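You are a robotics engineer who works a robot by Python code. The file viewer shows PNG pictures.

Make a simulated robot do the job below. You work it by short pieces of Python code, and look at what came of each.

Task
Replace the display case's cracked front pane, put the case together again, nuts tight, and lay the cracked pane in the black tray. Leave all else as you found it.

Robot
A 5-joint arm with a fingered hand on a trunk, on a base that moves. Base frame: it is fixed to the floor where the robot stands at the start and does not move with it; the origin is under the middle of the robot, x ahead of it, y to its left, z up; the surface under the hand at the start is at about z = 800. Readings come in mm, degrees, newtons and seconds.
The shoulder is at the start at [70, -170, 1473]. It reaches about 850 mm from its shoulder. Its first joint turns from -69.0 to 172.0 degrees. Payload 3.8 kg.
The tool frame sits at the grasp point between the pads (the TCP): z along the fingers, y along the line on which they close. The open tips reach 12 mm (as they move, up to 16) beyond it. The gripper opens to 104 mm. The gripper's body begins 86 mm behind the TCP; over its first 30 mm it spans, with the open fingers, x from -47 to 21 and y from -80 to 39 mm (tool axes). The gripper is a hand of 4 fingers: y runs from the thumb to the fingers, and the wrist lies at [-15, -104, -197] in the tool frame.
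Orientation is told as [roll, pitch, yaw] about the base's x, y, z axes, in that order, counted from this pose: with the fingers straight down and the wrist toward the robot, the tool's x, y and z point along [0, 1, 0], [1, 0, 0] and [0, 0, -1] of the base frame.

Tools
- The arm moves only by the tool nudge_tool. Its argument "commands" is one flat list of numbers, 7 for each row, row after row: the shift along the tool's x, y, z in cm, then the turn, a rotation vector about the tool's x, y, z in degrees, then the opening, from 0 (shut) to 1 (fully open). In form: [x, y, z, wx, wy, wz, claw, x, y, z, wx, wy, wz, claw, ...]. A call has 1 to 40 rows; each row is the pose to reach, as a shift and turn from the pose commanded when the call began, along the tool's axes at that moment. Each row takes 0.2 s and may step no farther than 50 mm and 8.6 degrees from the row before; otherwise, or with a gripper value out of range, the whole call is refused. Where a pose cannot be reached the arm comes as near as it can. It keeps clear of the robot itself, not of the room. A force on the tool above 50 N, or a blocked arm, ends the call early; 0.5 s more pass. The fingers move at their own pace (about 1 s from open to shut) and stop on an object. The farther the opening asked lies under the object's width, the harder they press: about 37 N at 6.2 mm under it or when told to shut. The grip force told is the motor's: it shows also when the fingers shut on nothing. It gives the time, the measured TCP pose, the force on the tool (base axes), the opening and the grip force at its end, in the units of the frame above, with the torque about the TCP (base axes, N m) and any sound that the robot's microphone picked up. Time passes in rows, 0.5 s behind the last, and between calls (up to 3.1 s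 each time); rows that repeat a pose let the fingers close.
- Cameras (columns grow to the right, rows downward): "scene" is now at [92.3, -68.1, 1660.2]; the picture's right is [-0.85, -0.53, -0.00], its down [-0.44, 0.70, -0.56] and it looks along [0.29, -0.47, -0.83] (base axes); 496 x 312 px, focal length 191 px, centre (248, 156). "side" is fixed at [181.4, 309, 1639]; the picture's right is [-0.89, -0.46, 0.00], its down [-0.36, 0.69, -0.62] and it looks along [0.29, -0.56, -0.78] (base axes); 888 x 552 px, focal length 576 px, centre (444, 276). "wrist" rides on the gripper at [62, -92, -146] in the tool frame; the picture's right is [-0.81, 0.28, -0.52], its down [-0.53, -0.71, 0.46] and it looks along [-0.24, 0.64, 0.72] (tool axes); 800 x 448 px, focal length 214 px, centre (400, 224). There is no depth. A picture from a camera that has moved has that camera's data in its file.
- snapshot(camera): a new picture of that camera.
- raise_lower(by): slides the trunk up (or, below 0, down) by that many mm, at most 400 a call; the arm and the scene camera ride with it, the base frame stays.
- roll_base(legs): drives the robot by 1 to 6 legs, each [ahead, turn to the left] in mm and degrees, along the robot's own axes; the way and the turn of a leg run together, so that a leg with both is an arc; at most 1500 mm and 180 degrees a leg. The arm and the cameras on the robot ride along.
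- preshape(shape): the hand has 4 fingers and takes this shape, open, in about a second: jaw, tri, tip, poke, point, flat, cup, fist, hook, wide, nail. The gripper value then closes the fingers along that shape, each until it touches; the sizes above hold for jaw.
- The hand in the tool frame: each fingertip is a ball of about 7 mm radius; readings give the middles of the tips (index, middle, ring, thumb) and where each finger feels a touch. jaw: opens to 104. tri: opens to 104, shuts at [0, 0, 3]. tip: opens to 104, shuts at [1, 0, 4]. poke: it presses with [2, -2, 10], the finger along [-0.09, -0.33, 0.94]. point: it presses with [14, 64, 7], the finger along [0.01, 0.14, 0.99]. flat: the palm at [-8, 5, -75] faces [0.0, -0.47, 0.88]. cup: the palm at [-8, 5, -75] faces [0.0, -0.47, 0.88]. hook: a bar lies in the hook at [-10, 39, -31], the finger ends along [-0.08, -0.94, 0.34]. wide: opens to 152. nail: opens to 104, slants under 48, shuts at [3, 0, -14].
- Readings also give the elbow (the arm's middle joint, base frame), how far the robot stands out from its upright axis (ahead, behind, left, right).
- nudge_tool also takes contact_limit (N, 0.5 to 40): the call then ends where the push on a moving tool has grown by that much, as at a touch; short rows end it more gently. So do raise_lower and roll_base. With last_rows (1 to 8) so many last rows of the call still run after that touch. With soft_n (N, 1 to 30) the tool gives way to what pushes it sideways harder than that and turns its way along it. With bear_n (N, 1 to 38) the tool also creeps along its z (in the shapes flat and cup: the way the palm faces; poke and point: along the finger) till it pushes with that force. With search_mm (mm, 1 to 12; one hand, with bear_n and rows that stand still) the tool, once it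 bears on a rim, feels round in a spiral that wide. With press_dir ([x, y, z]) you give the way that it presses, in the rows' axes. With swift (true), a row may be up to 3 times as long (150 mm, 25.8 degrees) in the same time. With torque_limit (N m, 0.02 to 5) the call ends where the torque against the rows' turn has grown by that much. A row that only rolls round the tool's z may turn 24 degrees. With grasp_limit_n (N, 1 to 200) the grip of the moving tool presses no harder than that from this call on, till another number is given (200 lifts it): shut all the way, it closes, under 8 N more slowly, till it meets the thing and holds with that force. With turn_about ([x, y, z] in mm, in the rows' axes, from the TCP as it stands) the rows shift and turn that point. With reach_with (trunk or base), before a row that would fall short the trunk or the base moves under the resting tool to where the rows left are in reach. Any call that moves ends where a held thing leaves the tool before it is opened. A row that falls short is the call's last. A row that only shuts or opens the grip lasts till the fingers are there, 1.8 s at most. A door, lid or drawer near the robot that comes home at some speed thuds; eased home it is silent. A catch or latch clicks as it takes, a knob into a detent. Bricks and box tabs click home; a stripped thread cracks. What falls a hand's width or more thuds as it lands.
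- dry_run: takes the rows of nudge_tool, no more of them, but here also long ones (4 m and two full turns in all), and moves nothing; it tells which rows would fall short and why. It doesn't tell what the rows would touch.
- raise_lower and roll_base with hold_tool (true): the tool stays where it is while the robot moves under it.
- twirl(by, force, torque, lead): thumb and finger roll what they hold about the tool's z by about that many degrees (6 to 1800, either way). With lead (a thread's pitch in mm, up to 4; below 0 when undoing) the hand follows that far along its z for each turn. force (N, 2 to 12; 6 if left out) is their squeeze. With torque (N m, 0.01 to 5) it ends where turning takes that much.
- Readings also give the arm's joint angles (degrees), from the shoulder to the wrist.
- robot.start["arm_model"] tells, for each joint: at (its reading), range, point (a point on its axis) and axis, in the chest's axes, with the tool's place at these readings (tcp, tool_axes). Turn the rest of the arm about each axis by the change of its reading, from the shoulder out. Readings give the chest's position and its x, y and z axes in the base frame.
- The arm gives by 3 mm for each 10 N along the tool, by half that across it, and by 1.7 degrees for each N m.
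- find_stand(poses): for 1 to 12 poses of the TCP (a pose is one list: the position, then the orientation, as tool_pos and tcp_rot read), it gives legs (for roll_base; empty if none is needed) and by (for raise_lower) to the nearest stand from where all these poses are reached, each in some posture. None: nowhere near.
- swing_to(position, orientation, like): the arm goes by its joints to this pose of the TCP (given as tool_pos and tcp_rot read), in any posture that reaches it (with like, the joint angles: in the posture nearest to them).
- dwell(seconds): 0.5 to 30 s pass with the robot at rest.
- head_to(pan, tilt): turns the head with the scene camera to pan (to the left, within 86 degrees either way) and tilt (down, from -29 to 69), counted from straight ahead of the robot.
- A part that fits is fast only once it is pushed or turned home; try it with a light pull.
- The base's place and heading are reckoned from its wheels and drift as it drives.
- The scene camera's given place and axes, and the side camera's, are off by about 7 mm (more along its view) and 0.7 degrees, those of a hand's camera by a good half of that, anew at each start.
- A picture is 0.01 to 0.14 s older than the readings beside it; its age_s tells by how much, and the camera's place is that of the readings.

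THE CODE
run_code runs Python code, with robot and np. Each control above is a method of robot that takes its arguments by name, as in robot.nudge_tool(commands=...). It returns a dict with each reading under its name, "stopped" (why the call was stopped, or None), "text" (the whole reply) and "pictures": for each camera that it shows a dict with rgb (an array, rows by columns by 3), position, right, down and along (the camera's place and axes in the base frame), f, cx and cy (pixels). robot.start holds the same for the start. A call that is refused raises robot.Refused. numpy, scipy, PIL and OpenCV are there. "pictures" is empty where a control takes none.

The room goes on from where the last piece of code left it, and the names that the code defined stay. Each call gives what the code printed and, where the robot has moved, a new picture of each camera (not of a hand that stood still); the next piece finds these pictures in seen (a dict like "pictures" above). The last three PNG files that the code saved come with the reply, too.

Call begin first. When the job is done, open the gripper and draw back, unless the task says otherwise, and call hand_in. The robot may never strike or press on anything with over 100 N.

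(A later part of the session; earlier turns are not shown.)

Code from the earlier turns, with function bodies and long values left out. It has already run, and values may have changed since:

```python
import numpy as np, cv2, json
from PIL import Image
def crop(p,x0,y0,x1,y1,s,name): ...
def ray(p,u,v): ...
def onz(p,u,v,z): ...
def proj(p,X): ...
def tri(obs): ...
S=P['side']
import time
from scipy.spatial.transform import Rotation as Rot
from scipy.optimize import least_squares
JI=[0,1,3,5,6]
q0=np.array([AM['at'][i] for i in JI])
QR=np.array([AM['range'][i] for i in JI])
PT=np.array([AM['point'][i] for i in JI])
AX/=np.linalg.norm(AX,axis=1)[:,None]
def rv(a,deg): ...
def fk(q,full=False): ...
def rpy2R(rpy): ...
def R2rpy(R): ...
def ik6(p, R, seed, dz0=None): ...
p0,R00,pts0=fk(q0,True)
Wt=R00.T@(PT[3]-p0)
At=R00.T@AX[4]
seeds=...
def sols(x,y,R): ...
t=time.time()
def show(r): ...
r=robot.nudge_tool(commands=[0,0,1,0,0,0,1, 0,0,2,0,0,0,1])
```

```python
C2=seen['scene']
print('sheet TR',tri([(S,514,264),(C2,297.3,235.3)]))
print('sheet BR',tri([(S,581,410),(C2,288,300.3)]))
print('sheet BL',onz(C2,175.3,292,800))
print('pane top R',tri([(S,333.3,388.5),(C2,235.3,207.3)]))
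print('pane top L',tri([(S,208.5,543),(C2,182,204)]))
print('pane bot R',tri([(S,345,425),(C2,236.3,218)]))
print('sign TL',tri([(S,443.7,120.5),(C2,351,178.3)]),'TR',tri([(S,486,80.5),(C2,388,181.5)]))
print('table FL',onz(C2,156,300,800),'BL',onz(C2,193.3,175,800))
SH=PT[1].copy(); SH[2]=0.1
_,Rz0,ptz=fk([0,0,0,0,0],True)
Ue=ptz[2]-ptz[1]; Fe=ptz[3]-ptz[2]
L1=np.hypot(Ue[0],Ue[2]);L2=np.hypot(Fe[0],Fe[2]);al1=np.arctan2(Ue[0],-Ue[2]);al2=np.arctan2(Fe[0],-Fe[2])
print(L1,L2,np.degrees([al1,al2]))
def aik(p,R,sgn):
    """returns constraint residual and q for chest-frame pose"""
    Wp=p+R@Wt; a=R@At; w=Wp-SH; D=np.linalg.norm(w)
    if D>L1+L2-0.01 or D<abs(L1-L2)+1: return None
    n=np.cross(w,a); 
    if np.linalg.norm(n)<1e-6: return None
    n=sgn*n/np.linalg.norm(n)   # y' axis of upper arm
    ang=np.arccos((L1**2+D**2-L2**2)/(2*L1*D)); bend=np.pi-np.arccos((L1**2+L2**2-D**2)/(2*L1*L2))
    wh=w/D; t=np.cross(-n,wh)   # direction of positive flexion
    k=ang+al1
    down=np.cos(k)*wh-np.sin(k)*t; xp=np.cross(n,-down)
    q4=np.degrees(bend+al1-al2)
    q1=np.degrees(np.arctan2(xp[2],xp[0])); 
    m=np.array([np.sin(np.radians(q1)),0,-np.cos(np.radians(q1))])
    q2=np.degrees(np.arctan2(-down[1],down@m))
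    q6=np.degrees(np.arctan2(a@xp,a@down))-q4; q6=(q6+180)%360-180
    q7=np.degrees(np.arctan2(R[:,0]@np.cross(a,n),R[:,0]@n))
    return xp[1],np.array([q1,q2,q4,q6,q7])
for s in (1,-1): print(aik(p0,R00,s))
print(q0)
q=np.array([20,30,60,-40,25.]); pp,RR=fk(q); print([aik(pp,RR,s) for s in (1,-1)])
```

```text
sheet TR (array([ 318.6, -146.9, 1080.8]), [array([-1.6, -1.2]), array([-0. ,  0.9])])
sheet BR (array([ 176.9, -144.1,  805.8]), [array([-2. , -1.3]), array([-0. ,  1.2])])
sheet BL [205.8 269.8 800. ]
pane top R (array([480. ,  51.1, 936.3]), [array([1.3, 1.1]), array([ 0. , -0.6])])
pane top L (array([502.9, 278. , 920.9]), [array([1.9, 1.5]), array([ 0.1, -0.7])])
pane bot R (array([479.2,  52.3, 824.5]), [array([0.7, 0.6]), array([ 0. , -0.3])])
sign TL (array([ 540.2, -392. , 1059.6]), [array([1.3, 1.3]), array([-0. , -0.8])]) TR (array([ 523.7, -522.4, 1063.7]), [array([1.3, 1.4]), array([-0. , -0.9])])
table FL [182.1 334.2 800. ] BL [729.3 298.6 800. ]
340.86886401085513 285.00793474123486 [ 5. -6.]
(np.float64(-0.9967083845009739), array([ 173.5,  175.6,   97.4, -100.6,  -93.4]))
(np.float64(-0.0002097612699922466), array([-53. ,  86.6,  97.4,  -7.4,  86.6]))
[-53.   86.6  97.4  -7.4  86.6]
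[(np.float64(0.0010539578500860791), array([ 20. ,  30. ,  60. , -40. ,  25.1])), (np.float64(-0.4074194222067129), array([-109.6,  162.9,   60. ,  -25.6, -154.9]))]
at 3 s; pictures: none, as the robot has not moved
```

```python
from scipy.optimize import brentq
def inr(q,m=2): return np.all(q>QR[:,0]+m) and np.all(q<QR[:,1]-m)
def roots(fun,ts):
    # fun(t)->(p,R); returns list of (t,q)
    out=[]
    for sg in (1,-1):
        vals=[]
        for t in ts:
            a=aik(*fun(t),sg); vals.append(None if a is None else a[0])
        for i in range(len(ts)-1):
            if vals[i] is None or vals[i+1] is None or vals[i]*vals[i+1]>0: continue
            try: t=brentq(lambda t:aik(*fun(t),sg)[0],ts[i],ts[i+1],xtol=1e-4)
            except Exception: continue
            c,q=aik(*fun(t),sg)
            if abs(c)<1e-3 and inr(q): out.append((t,q))
    return sorted(out,key=lambda o:o[0])
def yaws(x,y,z): return roots(lambda t:(np.array([x,y,z],float),rpy2R([0,0,t])),np.arange(-180,181,6.))
def zs(x,y,R): return roots(lambda t:(np.array([x,y,t],float),R),np.arange(-850,100,15.))
for nm,(x,y) in dict(FL=(419,-368),BL=(566,-380),FR=(399,-615),BR=(546,-627),mid=(480,-500),tab=(480,-170)).items():
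    print(nm)
    for z in (-250,-300,-350,-400,-450,-500,-550,-600,-650):
        print('   ',z,[(round(t),np.round(q).astype(int).tolist()) for t,q in yaws(x,y,z)])
```

```text
FL
    -250 []
    -300 []
    -350 [(-63, [3, 34, 125, -112, 66]), (63, [-52, 117, 97, 31, 65])]
    -400 [(-56, [-3, 33, 120, -98, 64])]
    -450 [(-48, [-8, 31, 114, -84, 59])]
    -500 [(-41, [-10, 29, 106, -70, 53])]
    -550 [(-168, [29, 17, 49, -113, 155]), (-35, [-10, 27, 97, -58, 47])]
    -600 [(-31, [-9, 24, 85, -46, 41])]
    -650 [(-28, [-5, 21, 71, -34, 36])]
BL
    -250 [(-49, [34, 27, 101, -108, 39]), (13, [-46, 135, 93, 7, 125])]
    -300 [(-48, [29, 26, 99, -101, 40]), (-1, [-54, 139, 96, -7, 139])]
    -350 [(-46, [24, 26, 96, -92, 41]), (-11, [-63, 144, 95, -16, 153])]
    -400 [(-43, [20, 24, 91, -83, 40])]
    -450 [(-40, [18, 23, 84, -73, 38])]
    -500 [(-36, [17, 22, 76, -62, 36])]
    -550 [(-33, [18, 20, 65, -51, 33])]
    -600 [(-31, [21, 18, 49, -38, 29])]
    -650 []
FR
    -250 [(48, [-53, 109, 44, 75, 70])]
    -300 [(36, [-53, 105, 52, 59, 76])]
    -350 [(18, [-52, 101, 61, 40, 86])]
    -400 [(-153, [38, 43, 43, -109, 118]), (-12, [-55, 98, 74, 8, 108])]
    -450 [(-139, [31, 41, 46, -99, 111])]
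    -500 [(-120, [22, 40, 50, -85, 100])]
    -550 [(-99, [15, 39, 50, -67, 88])]
    -600 [(-80, [15, 37, 39, -45, 73])]
    -650 []
BR
    -250 [(-80, [48, 44, 59, -91, 51]), (-13, [-59, 123, 53, 28, 134])]
    -300 [(-81, [44, 43, 56, -85, 54])]
    -350 [(-79, [41, 41, 51, -77, 55])]
    -400 [(-76, [40, 40, 44, -67, 54])]
    -450 [(-70, [41, 38, 32, -54, 50])]
    -500 []
    -550 []
    -600 []
    -650 []
mid
    -250 [(51, [-48, 119, 66, 56, 78])]
    -300 [(34, [-49, 114, 75, 36, 88])]
    -350 [(-89, [21, 39, 91, -107, 77]), (6, [-52, 112, 87, 7, 107])]
    -400 [(-83, [16, 37, 88, -97, 75])]
    -450 [(-76, [12, 36, 84, -85, 71])]
    -500 [(-67, [10, 34, 77, -72, 66])]
    -550 [(-59, [10, 32, 68, -58, 59])]
    -600 [(-52, [12, 29, 54, -43, 52])]
    -650 [(-47, [21, 26, 29, -23, 43])]
tab
    -250 []
    -300 [(-4, [15, 3, 130, -108, 4])]
    -350 [(-4, [9, 3, 126, -98, 4])]
    -400 [(-3, [4, 2, 120, -87, 4])]
    -450 [(-3, [1, 2, 113, -77, 4])]
    -500 [(-3, [-1, 2, 105, -66, 3])]
    -550 [(-2, [-2, 2, 95, -56, 3])]
    -600 [(-2, [0, 2, 84, -46, 3])]
    -650 [(-2, [2, 1, 70, -35, 2])]
at 3 s; pictures: none, as the robot has not moved
```

```python
class St: pass
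st=St(); st.r=r; st.q=None; st.grip=1.0
def upd(r,keepq=False):
    st.r=r
    st.cp=np.array(r['chest position']); st.cR=np.array(r['chest axes']).T
    st.qm=np.array([r['joint angles'][i] for i in JI])
    if not keepq or st.q is None: st.q=st.qm.copy()
    st.p=np.array(r['tool_pos']); st.R=rpy2R(r['tcp_rot'])
    return r
upd(r)
def wfk(q,cp=None,cR=None):
    cp=st.cp if cp is None else cp; cR=st.cR if cR is None else cR
    p,R=fk(q); return cp+cR@p,cR@R
def Rz(d): return rv([0,0,1],d)
OB={}
def box(name,c,half,R): OB[name]=(np.array(c,float),np.array(half,float),R)
TH=-4.3
box('table',[420,-190,780],[300,530,20],Rz(TH))
box('case',[482,-498,892],[92,142,94],Rz(TH))
box('sign',[532,-465,1020],[8,85,45],Rz(TH))
box('sheet',[263,62,942],[8,212,160],Rz(TH)@rv([0,1,0],26.5))
box('sheetback',[320,62,880],[50,212,80],Rz(TH))
box('newpane',[492,165,870],[8,125,70],Rz(TH))
box('rack',[540,155,820],[140,95,20],Rz(TH))
box('tray',[226,-578,810],[92,150,12],Rz(TH))
box('wall',[790,-190,1200],[50,1500,1200],Rz(TH))
box('skewer',[590,-760,920],[40,60,130],Rz(TH))
HS=[((6,59,3),8),((-11,59,4),8),((-28,60,0),8),((0,-60,2),8),((-11,55,-40),28),((0,-60,-45),14),((-12,-10,-85),42),((-15,-50,-125),45),((-15,-104,-197),55),((62,-92,-146),28)]
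def spheres(q,cp=None,cR=None,hs=None):
    cp=st.cp if cp is None else cp; cR=st.cR if cR is None else cR
    p,R,pts=fk(q,True); out=[(p+R@np.array(c),r_,'hand%d'%i) for i,(c,r_) in enumerate(hs or HS)]
    for t in np.linspace(0,1,6): out.append((pts[2]*(1-t)+pts[3]*t,55,'fore')); out.append((pts[1]*(1-t)+pts[2]*t,70,'upper'))
    return [(cp+cR@c,r_,n) for c,r_,n in out]
def clear(q,cp=None,cR=None,skip=(),hs=None):
    best=(1e9,)
    sp=spheres(q,cp,cR,hs); Cc=np.array([s[0] for s in sp]); rr=np.array([s[1] for s in sp])
    for k,(c,h,R) in OB.items():
        if k in skip: continue
        d=np.abs((Cc-c)@R)-h; dd=np.linalg.norm(np.maximum(d,0),axis=1)+np.minimum(d.max(1),0)-rr
        i=dd.argmin()
        if dd[i]<best[0]: best=(round(float(dd[i]),1),k,sp[i][2])
    return best
def interp(qa,qb,mm=25,deg=5):
    n=1
    while True:
        qs=[qa+(qb-qa)*t for t in np.linspace(0,1,n+1)]; F=[fk(q) for q in qs]
        a=max(np.linalg.norm(F[i+1][0]-F[i][0]) for i in range(n))/mm
        b=max(np.degrees(Rot.from_matrix(F[i].__getitem__(1).T@F[i+1][1]).magnitude()) for i in range(n))/deg
        c=np.abs(qb-qa).max()/n/(deg*1.5)
        if max(a,b,c)<=1.0001: return qs[1:]
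        n=max(n+1,int(n*max(a,b,c)))
def rows_for(qs,grip,qbase=None):
    pb,Rb=fk(st.q if qbase is None else qbase); out=[]
    for i,q in enumerate(qs):
        p,R=fk(q); g=grip[i] if np.ndim(grip) else grip
        out+=list(Rb.T@(p-pb)/10)+list(np.degrees(Rot.from_matrix(Rb.T@R).as_rotvec()))+[g]
    return [float(x) for x in out]
def short(r): return [l for l in r['text'].split('\n') if any(w in l for w in('reach','stopped','sound','heard','touch','slip','left the','mean'))]
def run_qs(qs,grip=None,**kw):
    grip=st.grip if grip is None else grip; st.grip=grip
    for i in range(0,len(qs),40):
        ch=qs[i:i+40]
        r=robot.nudge_tool(commands=rows_for(ch,grip),**kw)
        bad=r['stopped'] or 'out of reach' in r['text']
        st.q=ch[-1].copy(); upd(r,keepq=not bad)
        if bad: print('!!',r['stopped'],short(r)); break
    return r
def pathq(wps,mm=25,deg=5,q=None):
    qs=[];q=st.q if q is None else q
    for w in wps: qs+=interp(q,np.array(w,float),mm,deg); q=np.array(w,float)
    return qs
def goq(*wps,mm=25,deg=5,minc=15,skip=(),grip=None,dry=False,**kw):
    qs=pathq(wps,mm,deg)
    c=min(clear(q,skip=skip) for q in qs)
    if dry: print('rows',len(qs),'clear',c); return qs
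    if c[0]<minc: raise Exception(f'clearance {c}')
    return run_qs(qs,grip,**kw)
def lift(by,**kw):
    r=robot.raise_lower(by=float(by),**kw); upd(r,keepq=True)
    if r['stopped']: print('!!',r['stopped'])
    return r
def stat():
    r=st.r; p,R=wfk(st.q)
    print('t',r['time_s'],'pos',st.p,'rot',r['tcp_rot'],'F',r['contact_force'],'M',r['moment'],'w',r['width'],'gf',r['grasp_force'],'| cmd',p,R2rpy(R),'dq',st.qm-st.q,'chest',st.cp,short(r))
def tochest(p,R=None,cp=None):
    cp=st.cp if cp is None else cp
    return st.cR.T@(np.array(p,float)-cp) if R is None else (st.cR.T@(np.array(p,float)-cp),st.cR.T@R)
def wyaws(p,cp=None): return roots(lambda t:tochest(p,rpy2R([0,0,t]),cp),np.arange(-180,181,6.))
PICS={}
def snap(name,cams=('wrist',)):
    for c in cams:
        p=robot.snapshot(camera=c)['pictures'][c]; p=dict(p); p['tp']=st.p.copy(); p['tR']=st.R.copy(); p['q']=st.q.copy(); p['cp']=st.cp.copy(); p['cR']=st.cR.copy(); p['cam']=c
        PICS[name+'_'+c]=p
    return PICS[name+'_'+cams[0]]
snap('s0',('wrist','side','scene'))
lift(14); stat()
print(clear(st.q))
for p in ([380,-500,1100],[420,-500,1100],[450,-480,1130],[400,-420,1100],[420,-600,1130]):
    print(p,[(round(t),np.round(q),clear(q)) for t,q in wyaws(p)])
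```

```text
t 3.5 pos [ 348.9 -485.8 1026.4] rot [0.0, 0.0, -0.1] F [-0.6, -0.3, 1.0] M [0.03, -0.03, 0.01] w 103.8 gf 0.1 | cmd [ 348.4 -486.8 1025.8] [ 0. -0.  0.] dq [0. 0. 0. 0. 0.] chest [  -0.1   -1.4 1485.7] []
(27.8, 'case', 'hand1')
[380, -500, 1100] [(51, array([-57., 105.,  76.,  43.,  62.]), (83.0, 'sign', 'hand2'))]
[420, -500, 1100] [(24, array([-52., 103.,  84.,  20.,  84.]), (41.5, 'sign', 'hand2'))]
[450, -480, 1130] [(28, array([-51., 109.,  85.,  22.,  87.]), (55.4, 'sign', 'hand1'))]
[400, -420, 1100] [(-84, array([   2.,   37.,  115., -113.,   84.]), (102.1, 'case', 'hand1')), (51, array([-54., 109.,  92.,  28.,  66.]), (70.2, 'sign', 'hand2'))]
[420, -600, 1130] [(12, array([-52., 102.,  67.,  30.,  92.]), (73.4, 'sign', 'hand0'))]
at 4 s; pictures: scene, wrist, side
```

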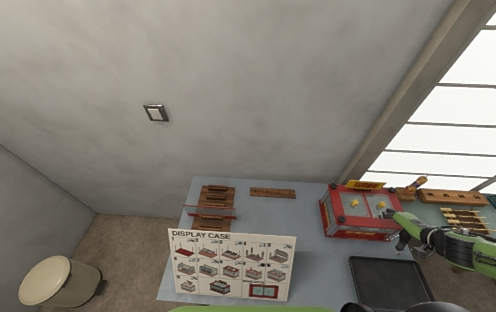

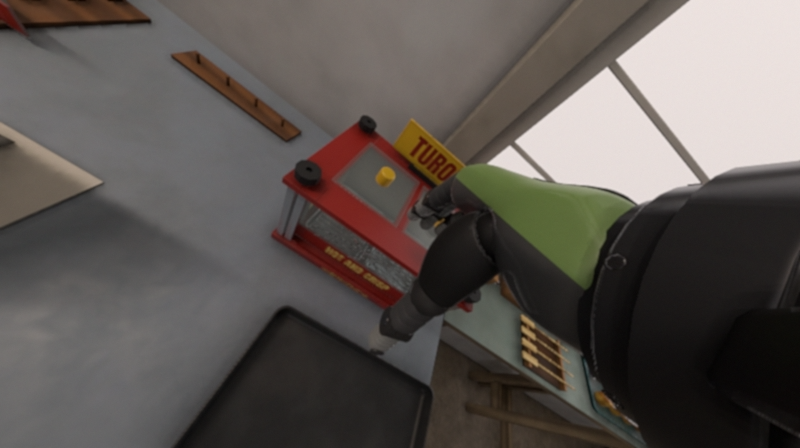

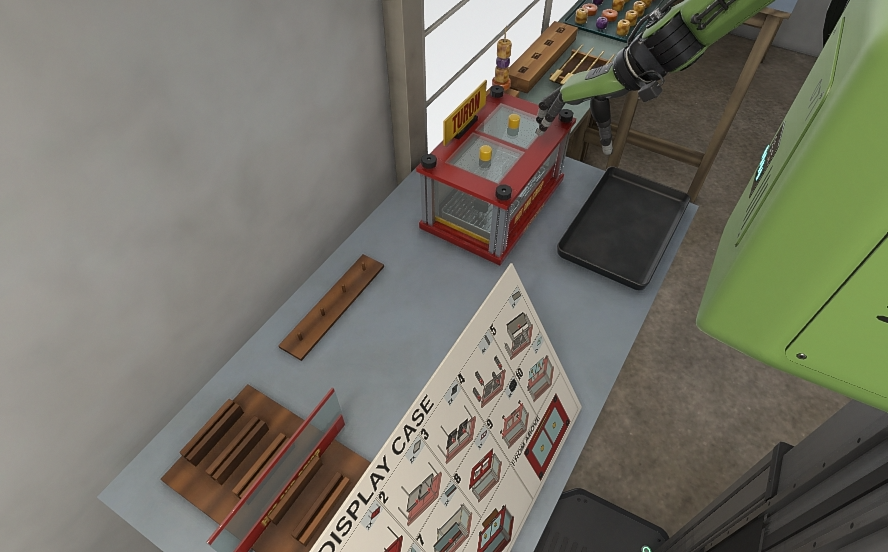

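```python
W0=PICS['s0_wrist']
CT=W0['tR'].T@(W0['position']-W0['tp']); CR=W0['tR'].T@np.array([W0['right'],W0['down'],W0['along']]).T
print(CT,np.round(CR,4).tolist())
from scipy.optimize import minimize
def planview(cpos,target,px=(330,200),seed=None,minc=35,wq=0.3,cp=None):
    seed=st.q if seed is None else np.array(seed,float)
    def f(q):
        p,R=wfk(q,cp); c=p+R@CT; X=(R@CR).T@(np.array(target)-c); X/=np.linalg.norm(X)
        d=np.array([(px[0]-400)/213.5,(px[1]-224)/213.5,1]); d/=np.linalg.norm(d)
        return np.r_[(c-cpos)/2,(X-d)*150,max(0,minc-clear(q,cp)[0])*3,(q-seed)*wq*0.1]
    s=least_squares(f,np.clip(seed,QR[:,0]+4,QR[:,1]-4),bounds=(QR[:,0]+3,QR[:,1]-3),diff_step=1e-2,max_nfev=60)
    q=s.x; p,R=wfk(q,cp); c=p+R@CT; X=(R@CR).T@(np.array(target)-c)
    print('q',q,'cam',c,'px',np.array([400,224])+213.5*X[:2]/X[2],'tcp',p,R2rpy(R),clear(q,cp))
    return q
V=[planview([400,-500,1170],[480,-500,970]),
planview([350,-620,1150],[430,-580,970]),
planview([270,-520,1060],[400,-500,890],px=(250,220)),
planview([470,-560,1180],[520,-480,990],px=(250,220)),
planview([380,-330,1150],[470,-430,970],px=(300,200)),]
goq(*V,dry=True)
```

```text
[  61.8  -91.4 -146.2] [[-0.8104, -0.5328, -0.2433], [0.2759, -0.7136, 0.6439], [-0.5167, 0.4547, 0.7255]]
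q [-63.  111.3  83.8  -5.9 108.5] cam [ 351.1 -478.1 1211. ] px [315.2 204.1] tcp [ 422.8 -573.  1071.7] [-11.3   5.4  -4.2] (34.9, 'sign', 'hand0')
q [-63.   89.8  75.7   9.6 169. ] cam [ 290.7 -578.4 1207.2] px [323.2 212.2] tcp [ 311.9 -589.3 1025.6] [ 28.3  24.2 -65.6] (34.5, 'case', 'hand0')
q [-35.9  69.9  83.1 -11.9  59.5] cam [ 266.2 -494.5 1123.2] px [233.2 220.4] tcp [ 369.6 -606.9 1022. ] [-19.1  -9.5  -3.3] (33.1, 'case', 'hand0')
q [-63.  113.7  75.2  -3.5 131.7] cam [ 404.  -511.7 1246.8] px [225.9 226.1] tcp [ 461.8 -613.5 1105.9] [ -3.5  -0.8 -23.3] (75.5, 'skewer', 'hand2')
q [-26.8  52.2 110.7 -61.8  84.5] cam [ 342.2 -345.7 1157.3] px [300.3 217.9] tcp [ 373.3 -467.1 1023.7] [  2.7  -8.6 -49.7] (34.0, 'case', 'hand1')
rows 67 clear (21.0, 'case', 'hand1')
at 4 s; pictures: none, as the robot has not moved
```

```python
def save(p,name,s=1): 
    im=p['rgb'] if isinstance(p,dict) else p
    Image.fromarray(cv2.resize(im,None,fx=s,fy=s,interpolation=cv2.INTER_CUBIC) if s!=1 else im).save(name)
goq(V[0]); stat(); snap('v0',('wrist','side'))
goq(V[3]); stat(); snap('v3',('wrist','side'))
save(PICS['v0_wrist'],'a.png',2); save(PICS['v3_wrist'],'b.png',2)
```

```text
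t 5.3 pos [ 422.6 -574.  1074.3] rot [-11.4, 5.7, -4.3] F [-0.6, -0.9, 0.3] M [0.02, 0.0, 0.01] w 103.8 gf 0.1 | cmd [ 422.8 -570.9 1074.4] [-11.3   5.4  -4.2] dq [-0.2  0.1 -0.3  0.3  0.1] chest [  -0.2    0.8 1488.3] []
t 6.8 pos [ 463.1 -611.6 1107.1] rot [-3.4, -0.7, -23.5] F [0.4, -0.6, -0.1] M [0.03, -0.02, -0.02] w 103.8 gf 0.1 | cmd [ 462.  -611.5 1108.5] [ -3.5  -0.8 -23.3] dq [-0.2  0.3 -0.   0.1  0.5] chest [   0.1    0.7 1488.3] []
at 7 s; pictures: scene, wrist, side, a.png, b.png
```

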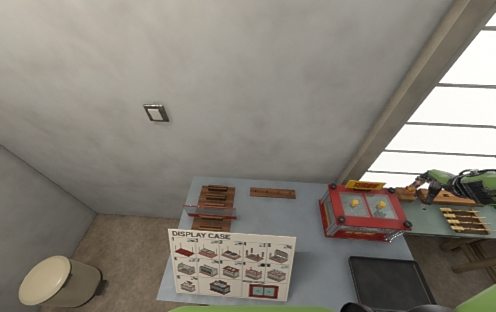

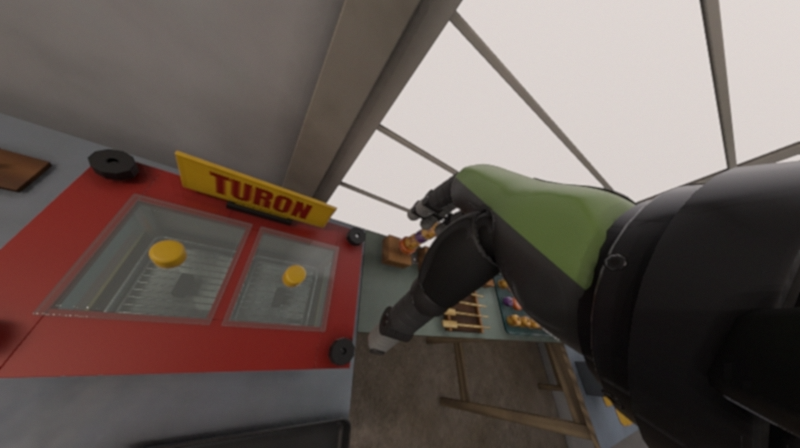

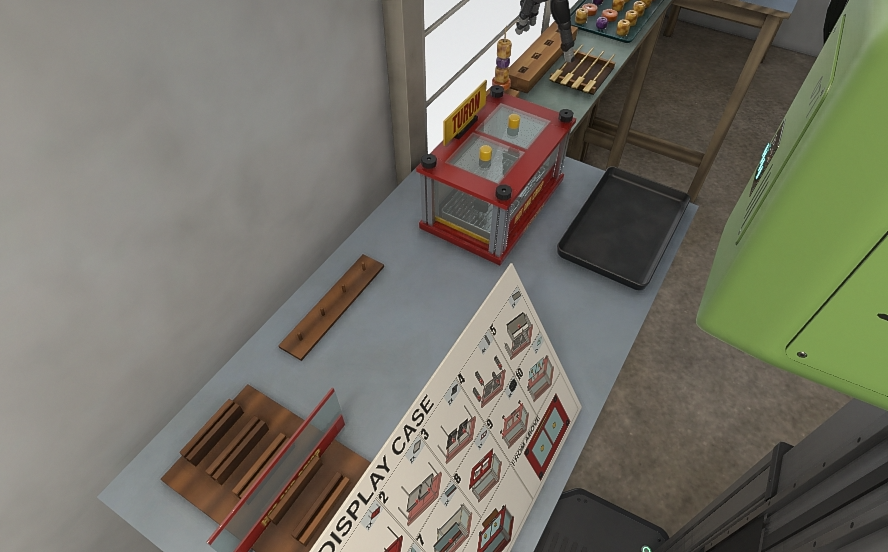

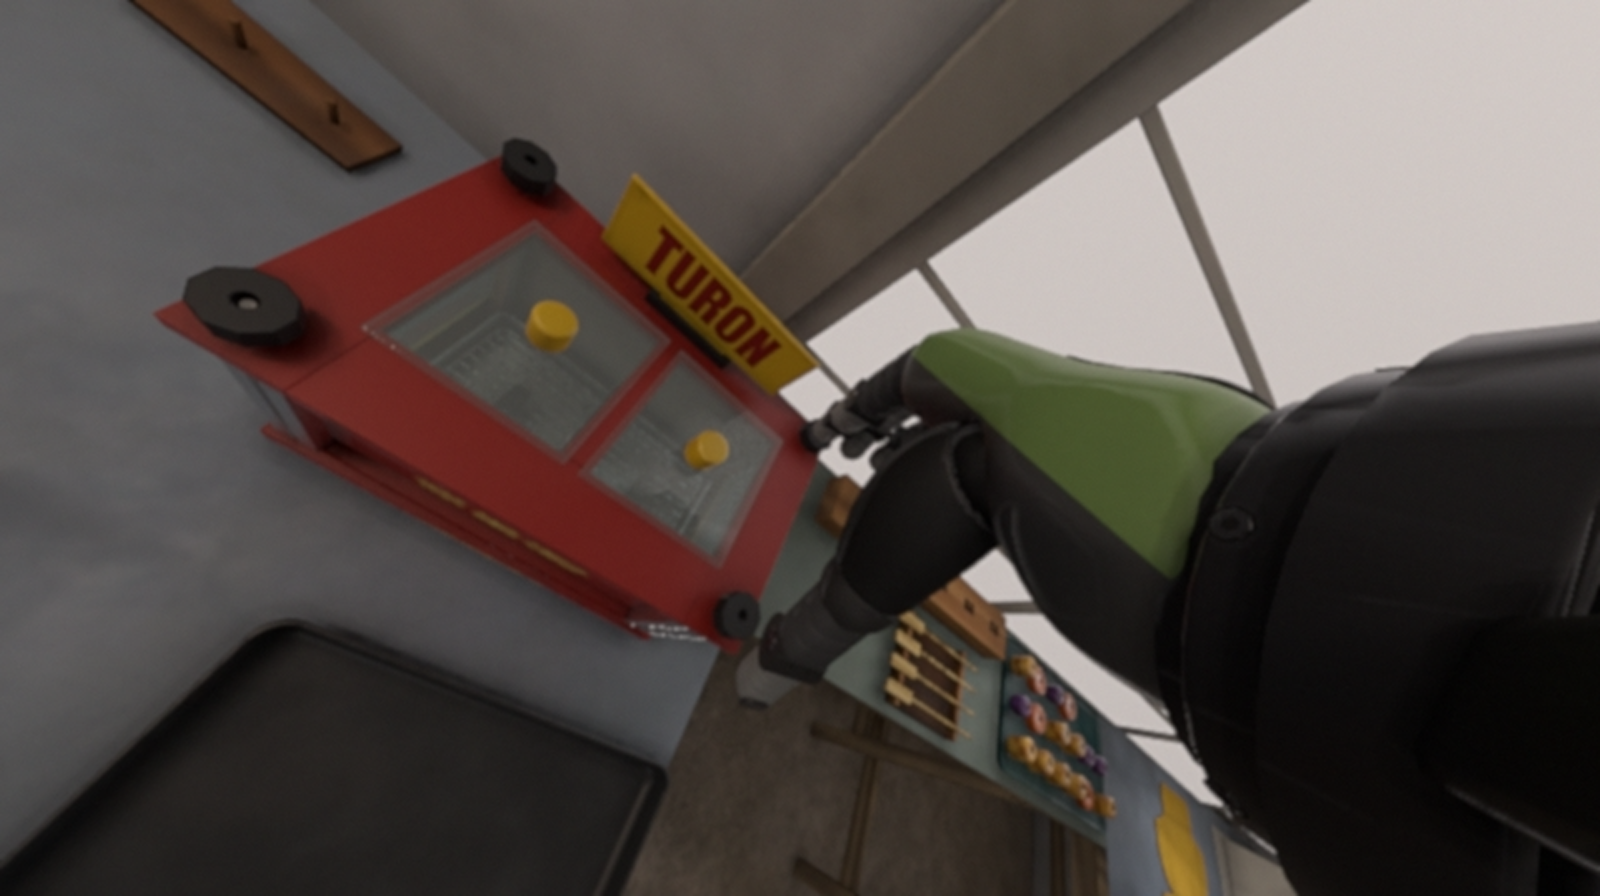

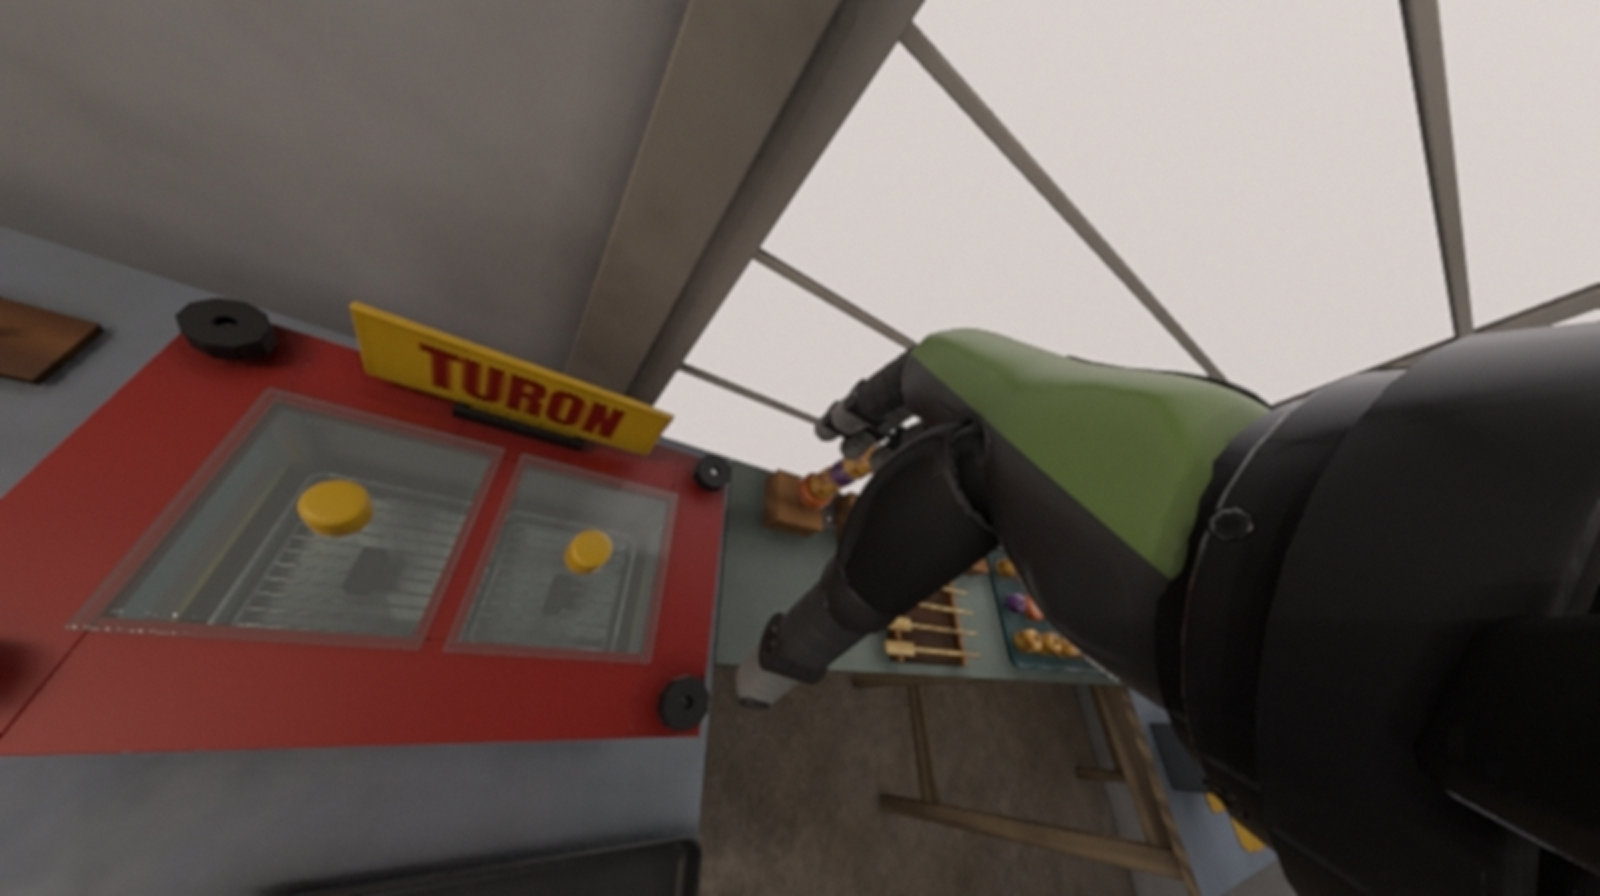

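```python
def settle(s=0.6):
    r=robot.dwell(seconds=s); upd(r,keepq=True); return r
settle(1); stat(); snap('v3',('wrist','side'))
goq(V[1]); stat(); settle(1); stat(); snap('v1',('wrist','side'))
goq(V[2]); stat(); settle(1); stat(); snap('v2',('wrist','side'))
goq(V[4]); stat(); settle(1); stat(); snap('v4',('wrist','side'))
save(PICS['v1_wrist'],'a.png',2); save(PICS['v2_wrist'],'b.png',2); save(PICS['v4_wrist'],'c.png',2)
```

```text
t 7.8 pos [ 463.1 -611.8 1107.1] rot [-3.5, -0.6, -23.3] F [0.2, 0.9, 0.2] M [0.0, -0.01, -0.04] w 103.8 gf 0.0 | cmd [ 461.9 -611.4 1108.5] [ -3.5  -0.8 -23.3] dq [-0.2  0.3 -0.1  0.1  0.5] chest [   0.     0.8 1488.3] ['mean force: [0.17, 0.11, 0.0]']
t 10.8 pos [ 311.4 -587.9 1027.7] rot [28.3, 24.3, -65.4] F [0.0, 0.3, 0.2] M [0.01, 0.0, 0.03] w 103.8 gf 0.1 | cmd [ 311.7 -588.3 1026.6] [ 28.3  24.2 -65.6] dq [-0.2  0.2 -0.1  0.4  0.1] chest [  -0.3   -0.3 1486.6] []
t 11.8 pos [ 311.2 -588.3 1027.4] rot [28.1, 24.2, -65.5] F [0.1, -0.1, -0.6] M [-0.01, 0.01, 0.04] w 103.8 gf 0.1 | cmd [ 311.8 -588.3 1026.6] [ 28.3  24.2 -65.6] dq [-0.1  0.1 -0.1  0.2 -0.1] chest [  -0.2   -0.3 1486.6] ['mean force: [-0.21, -0.01, 0.2]']
t 15.9 pos [ 369.8 -606.5 1021.7] rot [-19.3, -9.4, -3.4] F [0.3, -0.8, 0.4] M [0.01, -0.03, 0.0] w 103.8 gf 0.0 | cmd [ 369.6 -605.7 1023. ] [-19.1  -9.5  -3.3] dq [-0.  -0.1  0.2 -0.5 -0.2] chest [  -0.1   -0.2 1486.6] []
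t 16.9 pos [ 369.8 -606.4 1021.7] rot [-19.2, -9.4, -3.5] F [0.0, -0.2, -0.4] M [0.02, 0.01, -0.01] w 103.8 gf 0.1 | cmd [ 369.6 -605.7 1023. ] [-19.1  -9.5  -3.3] dq [-0.  -0.1  0.2 -0.4 -0.1] chest [  -0.1   -0.2 1486.6] ['mean force: [-0.16, 0.08, -0.29]']
t 19.4 pos [ 373.3 -465.3 1022.9] rot [2.6, -8.5, -49.6] F [0.0, 0.4, 1.1] M [-0.04, 0.02, -0.03] w 103.8 gf 0.1 | cmd [ 373.3 -465.7 1024.7] [  2.7  -8.6 -49.7] dq [ 0.3 -0.4 -0.1 -0.2 -0.7] chest [  -0.1    0.1 1486.6] []
t 20.4 pos [ 373.2 -465.8 1023.2] rot [2.6, -8.6, -49.5] F [0.4, 0.0, 0.0] M [0.02, 0.03, -0.01] w 103.8 gf 0.1 | cmd [ 373.3 -465.9 1024.7] [  2.7  -8.6 -49.7] dq [ 0.2 -0.2 -0.1 -0.1 -0.6] chest [  -0.1   -0.1 1486.6] ['mean force: [-0.15, -0.12, -0.31]']
at 20 s; pictures: scene, wrist, side, a.png, b.png, c.png
```

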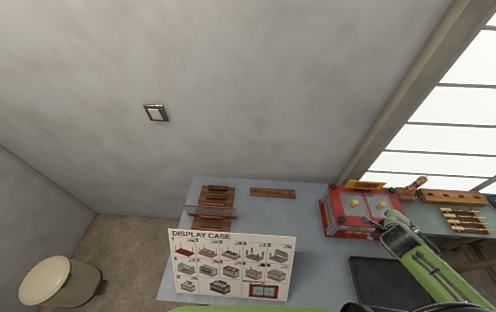

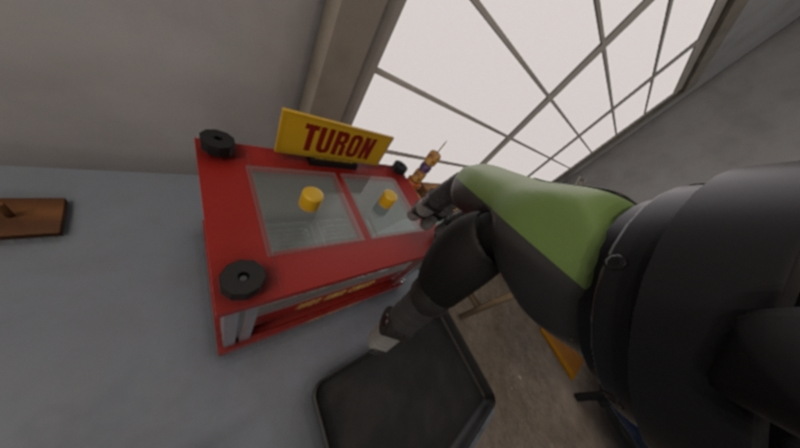

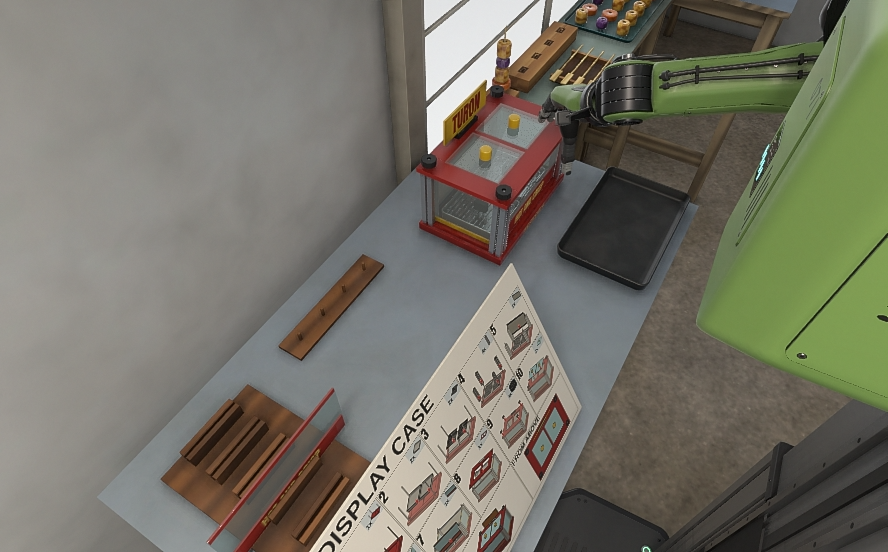

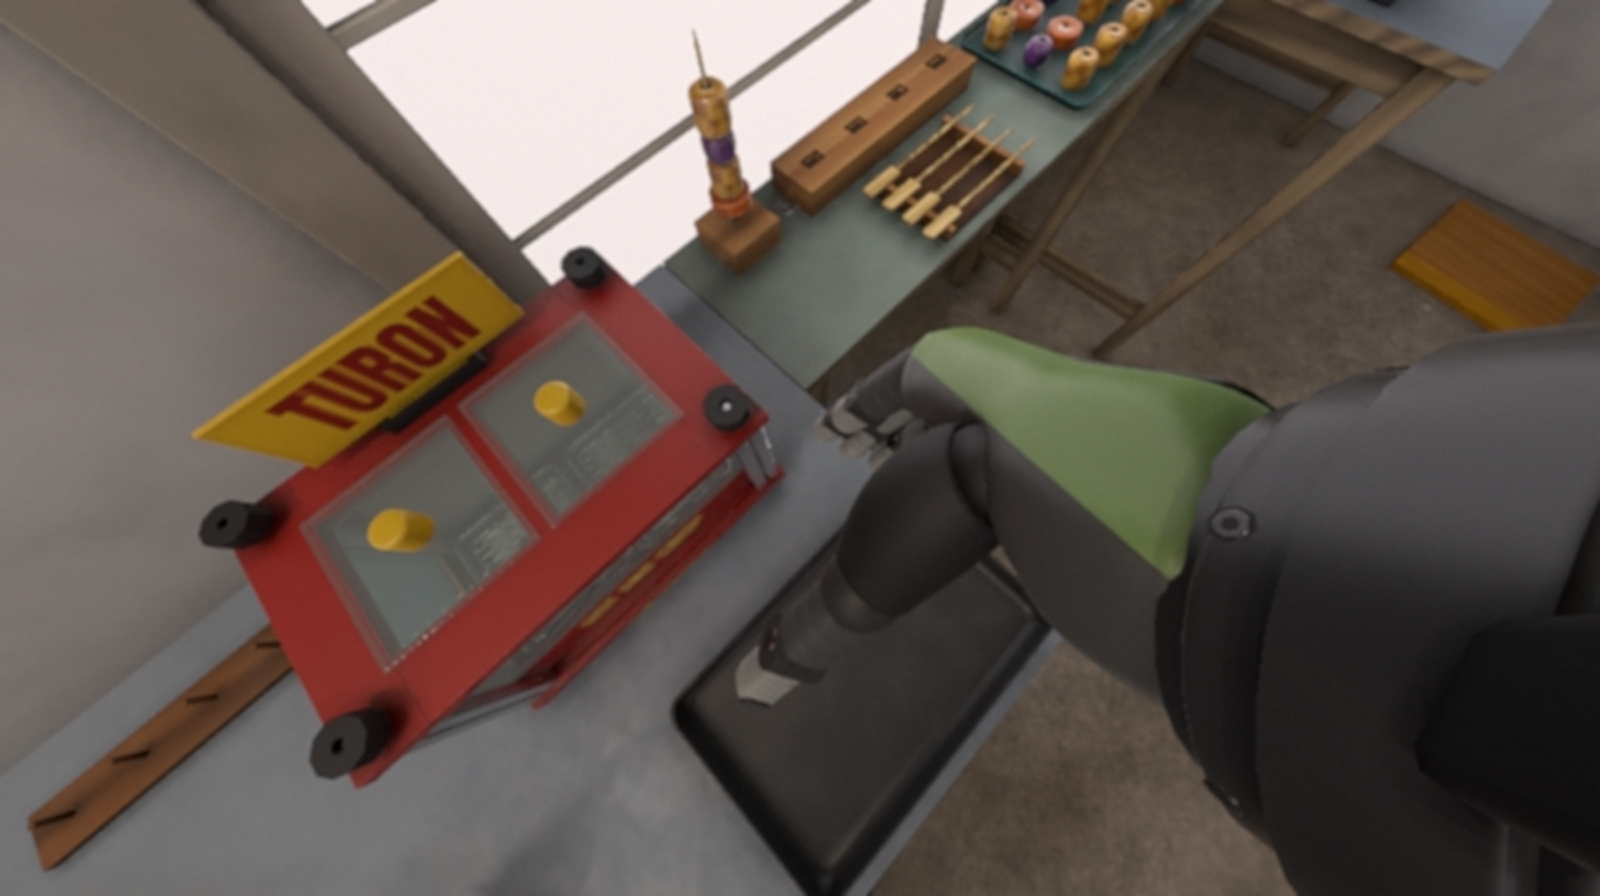

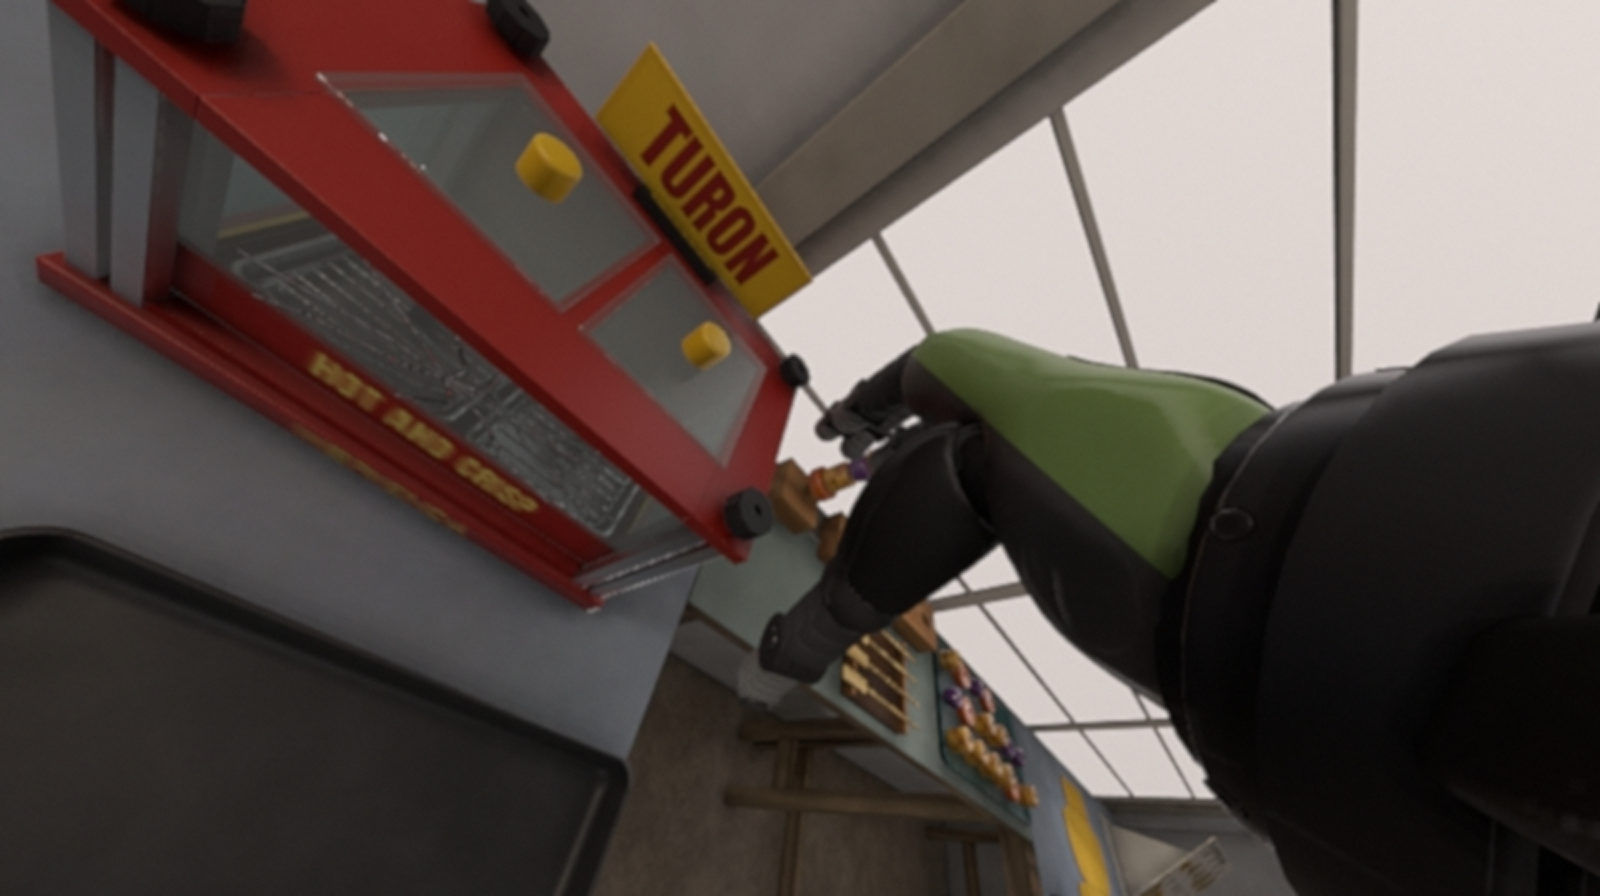

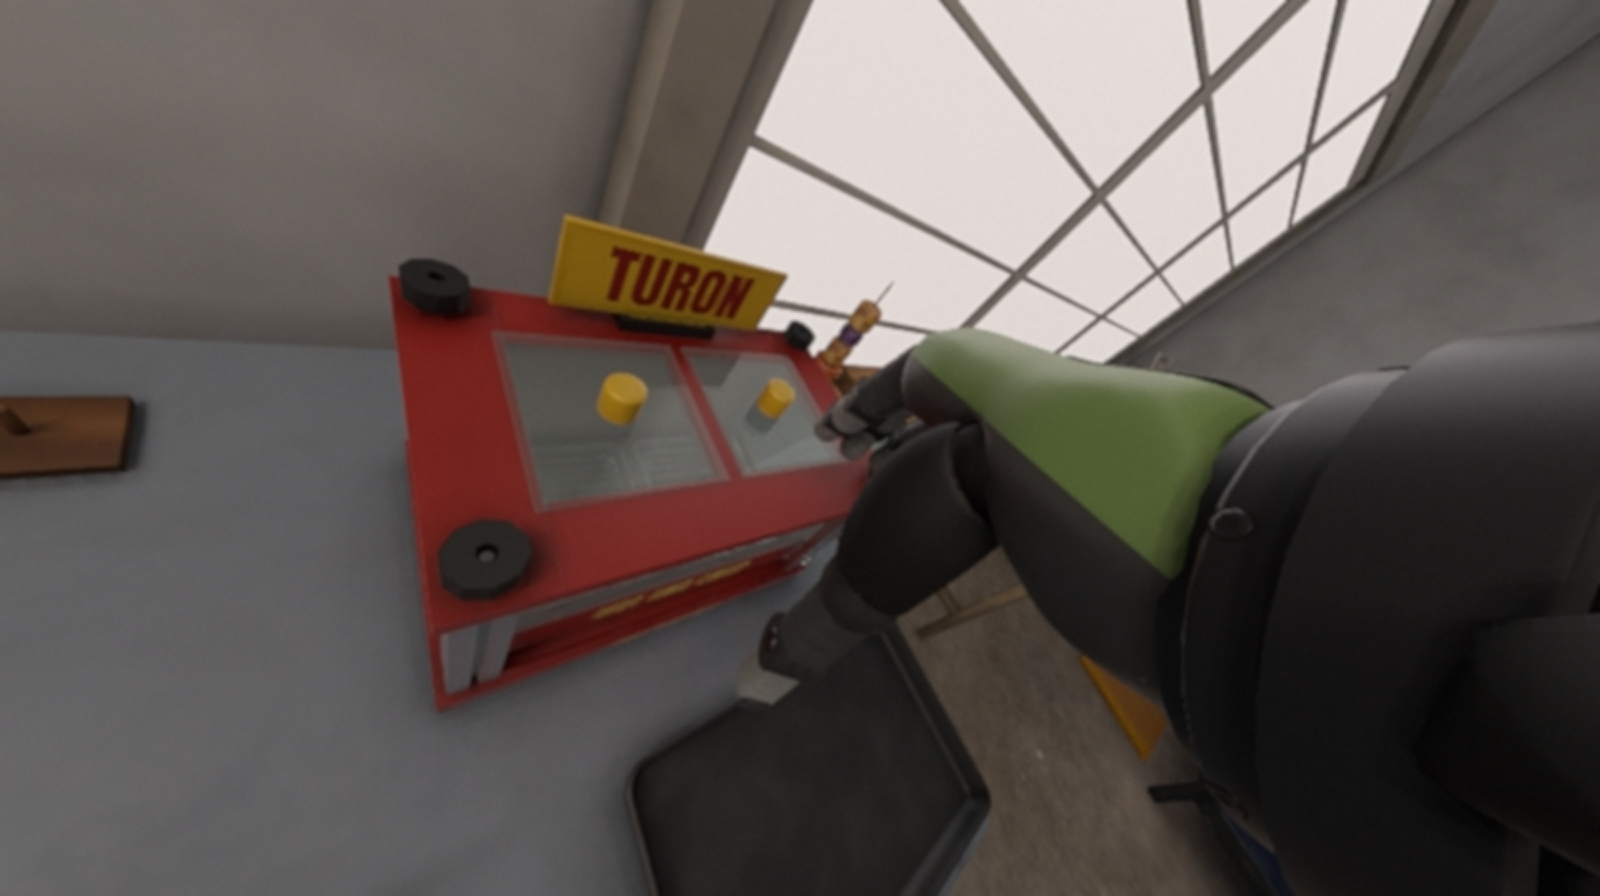

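```python
OBS={}
def add(pic,s,**pts):
    for k,(u,v) in pts.items(): OBS[(pic,k)]=(u/s,v/s)
add('v0_wrist',2,nFL=(245,299),nBL=(530,160),nFR=(739,613),kL=(553,322),kR=(710,448),sTL=(636,176),sTR=(818,366),lFL=(364,328),lBL=(535,221),lBR=(671,342),lFR=(564,463),rFL=(581,471),rBL=(682,351),rBR=(783,440),rFR=(721,564),fFL=(157,315))
add('v3_wrist',2,nBL=(224,321),nBR=(714,471),nFR=(685,702),kL=(334,504),kR=(591,549),lFL=(68,627),lBL=(271,390),lBR=(504,449),lFR=(419,648),rFL=(445,650),rBL=(521,455),rBR=(678,494),rFR=(650,661),sTL=(351,305),sTR=(673,416))
add('v1_wrist',2,nFL=(336,746),nBL=(222,524),nBR=(581,262),nFR=(727,407),kL=(392,530),kR=(553,399),sTL=(195,435),sTR=(460,254),lBL=(301,528),lBR=(448,418),lFR=(541,538),lFL=(387,672),rBL=(458,407),rBR=(582,312),rFR=(683,413),rFL=(555,526),fFR=(768,415))
add('v2_wrist',2,nFR=(756,511),kL=(555,156),kR=(713,340),sTL=(654,43),sTR=(812,280),lFL=(318,74),lBL=(523,74),lBR=(660,241),lFR=(561,311),rFL=(580,328),rFR=(725,466))
add('v4_wrist',2,nFL=(486,552),nBL=(435,275),kL=(625,388),kR=(781,391),sTL=(567,216),sTR=(787,275),lBL=(494,332),lFL=(537,512),lFR=(729,480),lBR=(672,345),fBL=(390,277),fFL=(428,631))
for k,(u,v) in dict(nFL=(415,600),nBL=(115,475),nBR=(387,196),kL=(343,435),kR=(457,309),sTL=(175,322),sTR=(346,160),fBL=(66,515),fFL=(431,661),fFR=(705,316),lBL=(182,491),rBR=(402,252)).items():
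    OBS[('s0_side',k)]=(400+u/4,40+v/4)
def camof(p,he=np.zeros(6),dv=np.zeros(6),sd=np.zeros(6)):
    """corrected camera dict"""
    if p['cam']=='wrist':
        tp,tR=p.get('tpe',p['tp']),p.get('tRe',p['tR'])
        tR=Rot.from_rotvec(np.radians(dv[3:])).as_matrix()@tR; tp=tp+dv[:3]
        c=tp+tR@(CT+he[:3]); M=tR@CR@Rot.from_rotvec(np.radians(he[3:])).as_matrix()
    else:
        c=np.array(p['position'])+sd[:3]; M=np.array([p['right'],p['down'],p['along']]).T@Rot.from_rotvec(np.radians(sd[3:])).as_matrix()
    return dict(position=c,right=M[:,0],down=M[:,1],along=M[:,2],f=p['f'],cx=p['cx'],cy=p['cy'],rgb=p['rgb'])
for k,p in PICS.items():
    if p['cam']=='wrist':
        print(k,p['tR'].T@(p['position']-p['tp']))
        pc,Rc=wfk(p['q'],np.array([0,0,1487. if k[0]=='v' else 1473]),np.eye(3)); print('   meas-cmd',p['tp']-pc,np.round(np.degrees(Rot.from_matrix(p['tR']@Rc.T).as_rotvec()),2).tolist())
def BA(OBS,sp=0.8,sr=0.15,spx=0.5):
    pics=sorted({k[0] for k in OBS}); wp=[p for p in pics if PICS[p]['cam']=='wrist']
    pts=sorted({k[1] for k in OBS}); pts=[n for n in pts if sum(k[1]==n for k in OBS)>1]
    X0=[tri([(camof(PICS[p]),*OBS[(p,n)]) for p in pics if (p,n) in OBS])[0] for n in pts]
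    x0=np.r_[np.zeros(12+6*len(wp)),np.ravel(X0)]
    keys=[k for k in OBS if k[1] in pts]
    def f(x):
        he,sd=x[:6],x[6:12]; dv=x[12:12+6*len(wp)].reshape(-1,6); X=dict(zip(pts,x[12+6*len(wp):].reshape(-1,3)))
        cams={p:camof(PICS[p],he,dv[wp.index(p)] if p in wp else None,sd) for p in pics}
        res=[(proj(cams[p],X[n])-OBS[(p,n)])/spx for p,n in keys]
        return np.r_[np.ravel(res),he/[2.5,2.5,2.5,.3,.3,.3],sd/[5,5,7,.5,.5,.5],np.ravel(dv/[sp,sp,sp,sr,sr,sr])]
    s=least_squares(f,x0,loss='soft_l1',f_scale=2); x=s.x
    res=s.fun[:2*len(keys)].reshape(-1,2)*spx
    print('rms',np.sqrt((res**2).mean()),'bad',[(k,np.round(e,1).tolist()) for k,e in zip(keys,res) if np.abs(e).max()>1.2])
    cov=np.linalg.inv(s.jac.T@s.jac); sig=np.sqrt(np.diag(cov))
    print('he',np.round(x[:6],2).tolist(),'+-',np.round(sig[:6],2).tolist(),'\nsd',np.round(x[6:12],2).tolist())
    for p,d in zip(wp,x[12:12+6*len(wp)].reshape(-1,6)): print(p,np.round(d,2).tolist())
    return x[:6],x[6:12],dict(zip(pts,x[12+6*len(wp):].reshape(-1,3))),dict(zip(wp,x[12:12+6*len(wp)].reshape(-1,6)))
HE,SD,XP,DV=BA(OBS)
for k,v in XP.items(): print(k,v)
```

```text
s0_wrist [  61.8  -91.4 -146.2]
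   meas-cmd [-0.5 -1.2 -0.4] [0.01, 0.0, -0.1]
v0_wrist [  62.2  -92.1 -145.1]
   meas-cmd [-0.3 -2.2  1.1] [-0.03, 0.26, -0.08]
v3_wrist [  61.8  -92.4 -145.4]
   meas-cmd [ 1.2  0.5 -0.4] [0.09, 0.16, -0.01]
v1_wrist [  62.1  -90.3 -145.6]
   meas-cmd [-0.8 -0.2  0.3] [-0.01, 0.15, 0.16]
v2_wrist [  61.2  -92.1 -148.2]
   meas-cmd [ 0.1 -0.7 -1.9] [-0.1, 0.15, -0.2]
v4_wrist [  62.7  -91.4 -146.3]
   meas-cmd [-0.2  0.1 -2. ] [-0.06, 0.09, 0.15]
rms 0.4026879131291012 bad [(('s0_side', 'fFL'), [-0.2, 1.5])]
he [2.68, -1.98, 2.16, 0.09, 0.04, -0.08] +- [1.1, 1.34, 1.87, 0.18, 0.16, 0.19] 
sd [-3.36, 0.05, -0.82, -0.05, -0.45, 0.2]
v0_wrist [-0.39, 0.17, 0.17, 0.02, 0.08, 0.01]
v1_wrist [0.28, 0.3, -0.39, -0.09, 0.07, 0.01]
v2_wrist [-0.62, 0.07, 0.3, -0.04, -0.07, 0.11]
v3_wrist [0.06, -0.47, 0.05, 0.09, -0.02, -0.06]
v4_wrist [0.8, -0.08, -0.12, -0.0, 0.03, -0.03]
fBL [ 586.5 -362.5  961.8]
fFL [ 404.7 -347.   961.9]
fFR [ 383.7 -630.6  958.1]
kL [ 488.8 -441.3  981.6]
kR [ 480.6 -550.1  981. ]
lBL [ 546.4 -397.   965.6]
lBR [ 538.5 -496.   965.3]
lFL [ 438.6 -388.3  964.8]
lFR [ 431.4 -487.2  963.4]
nBL [ 569.  -377.2  979.7]
nBR [ 550.1 -626.5  977. ]
nFL [ 419.9 -365.1  979.8]
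nFR [ 400.5 -614.7  975.8]
rBL [ 537.  -504.9  966.7]
rBR [ 531.  -603.5  965. ]
rFL [ 430.6 -497.1  964.1]
rFR [ 423.5 -595.7  964.6]
sTL [ 565.1 -428.4 1026.9]
sTR [ 554.  -576.1 1025.3]
at 20 s; pictures: none, as the robot has not moved
```

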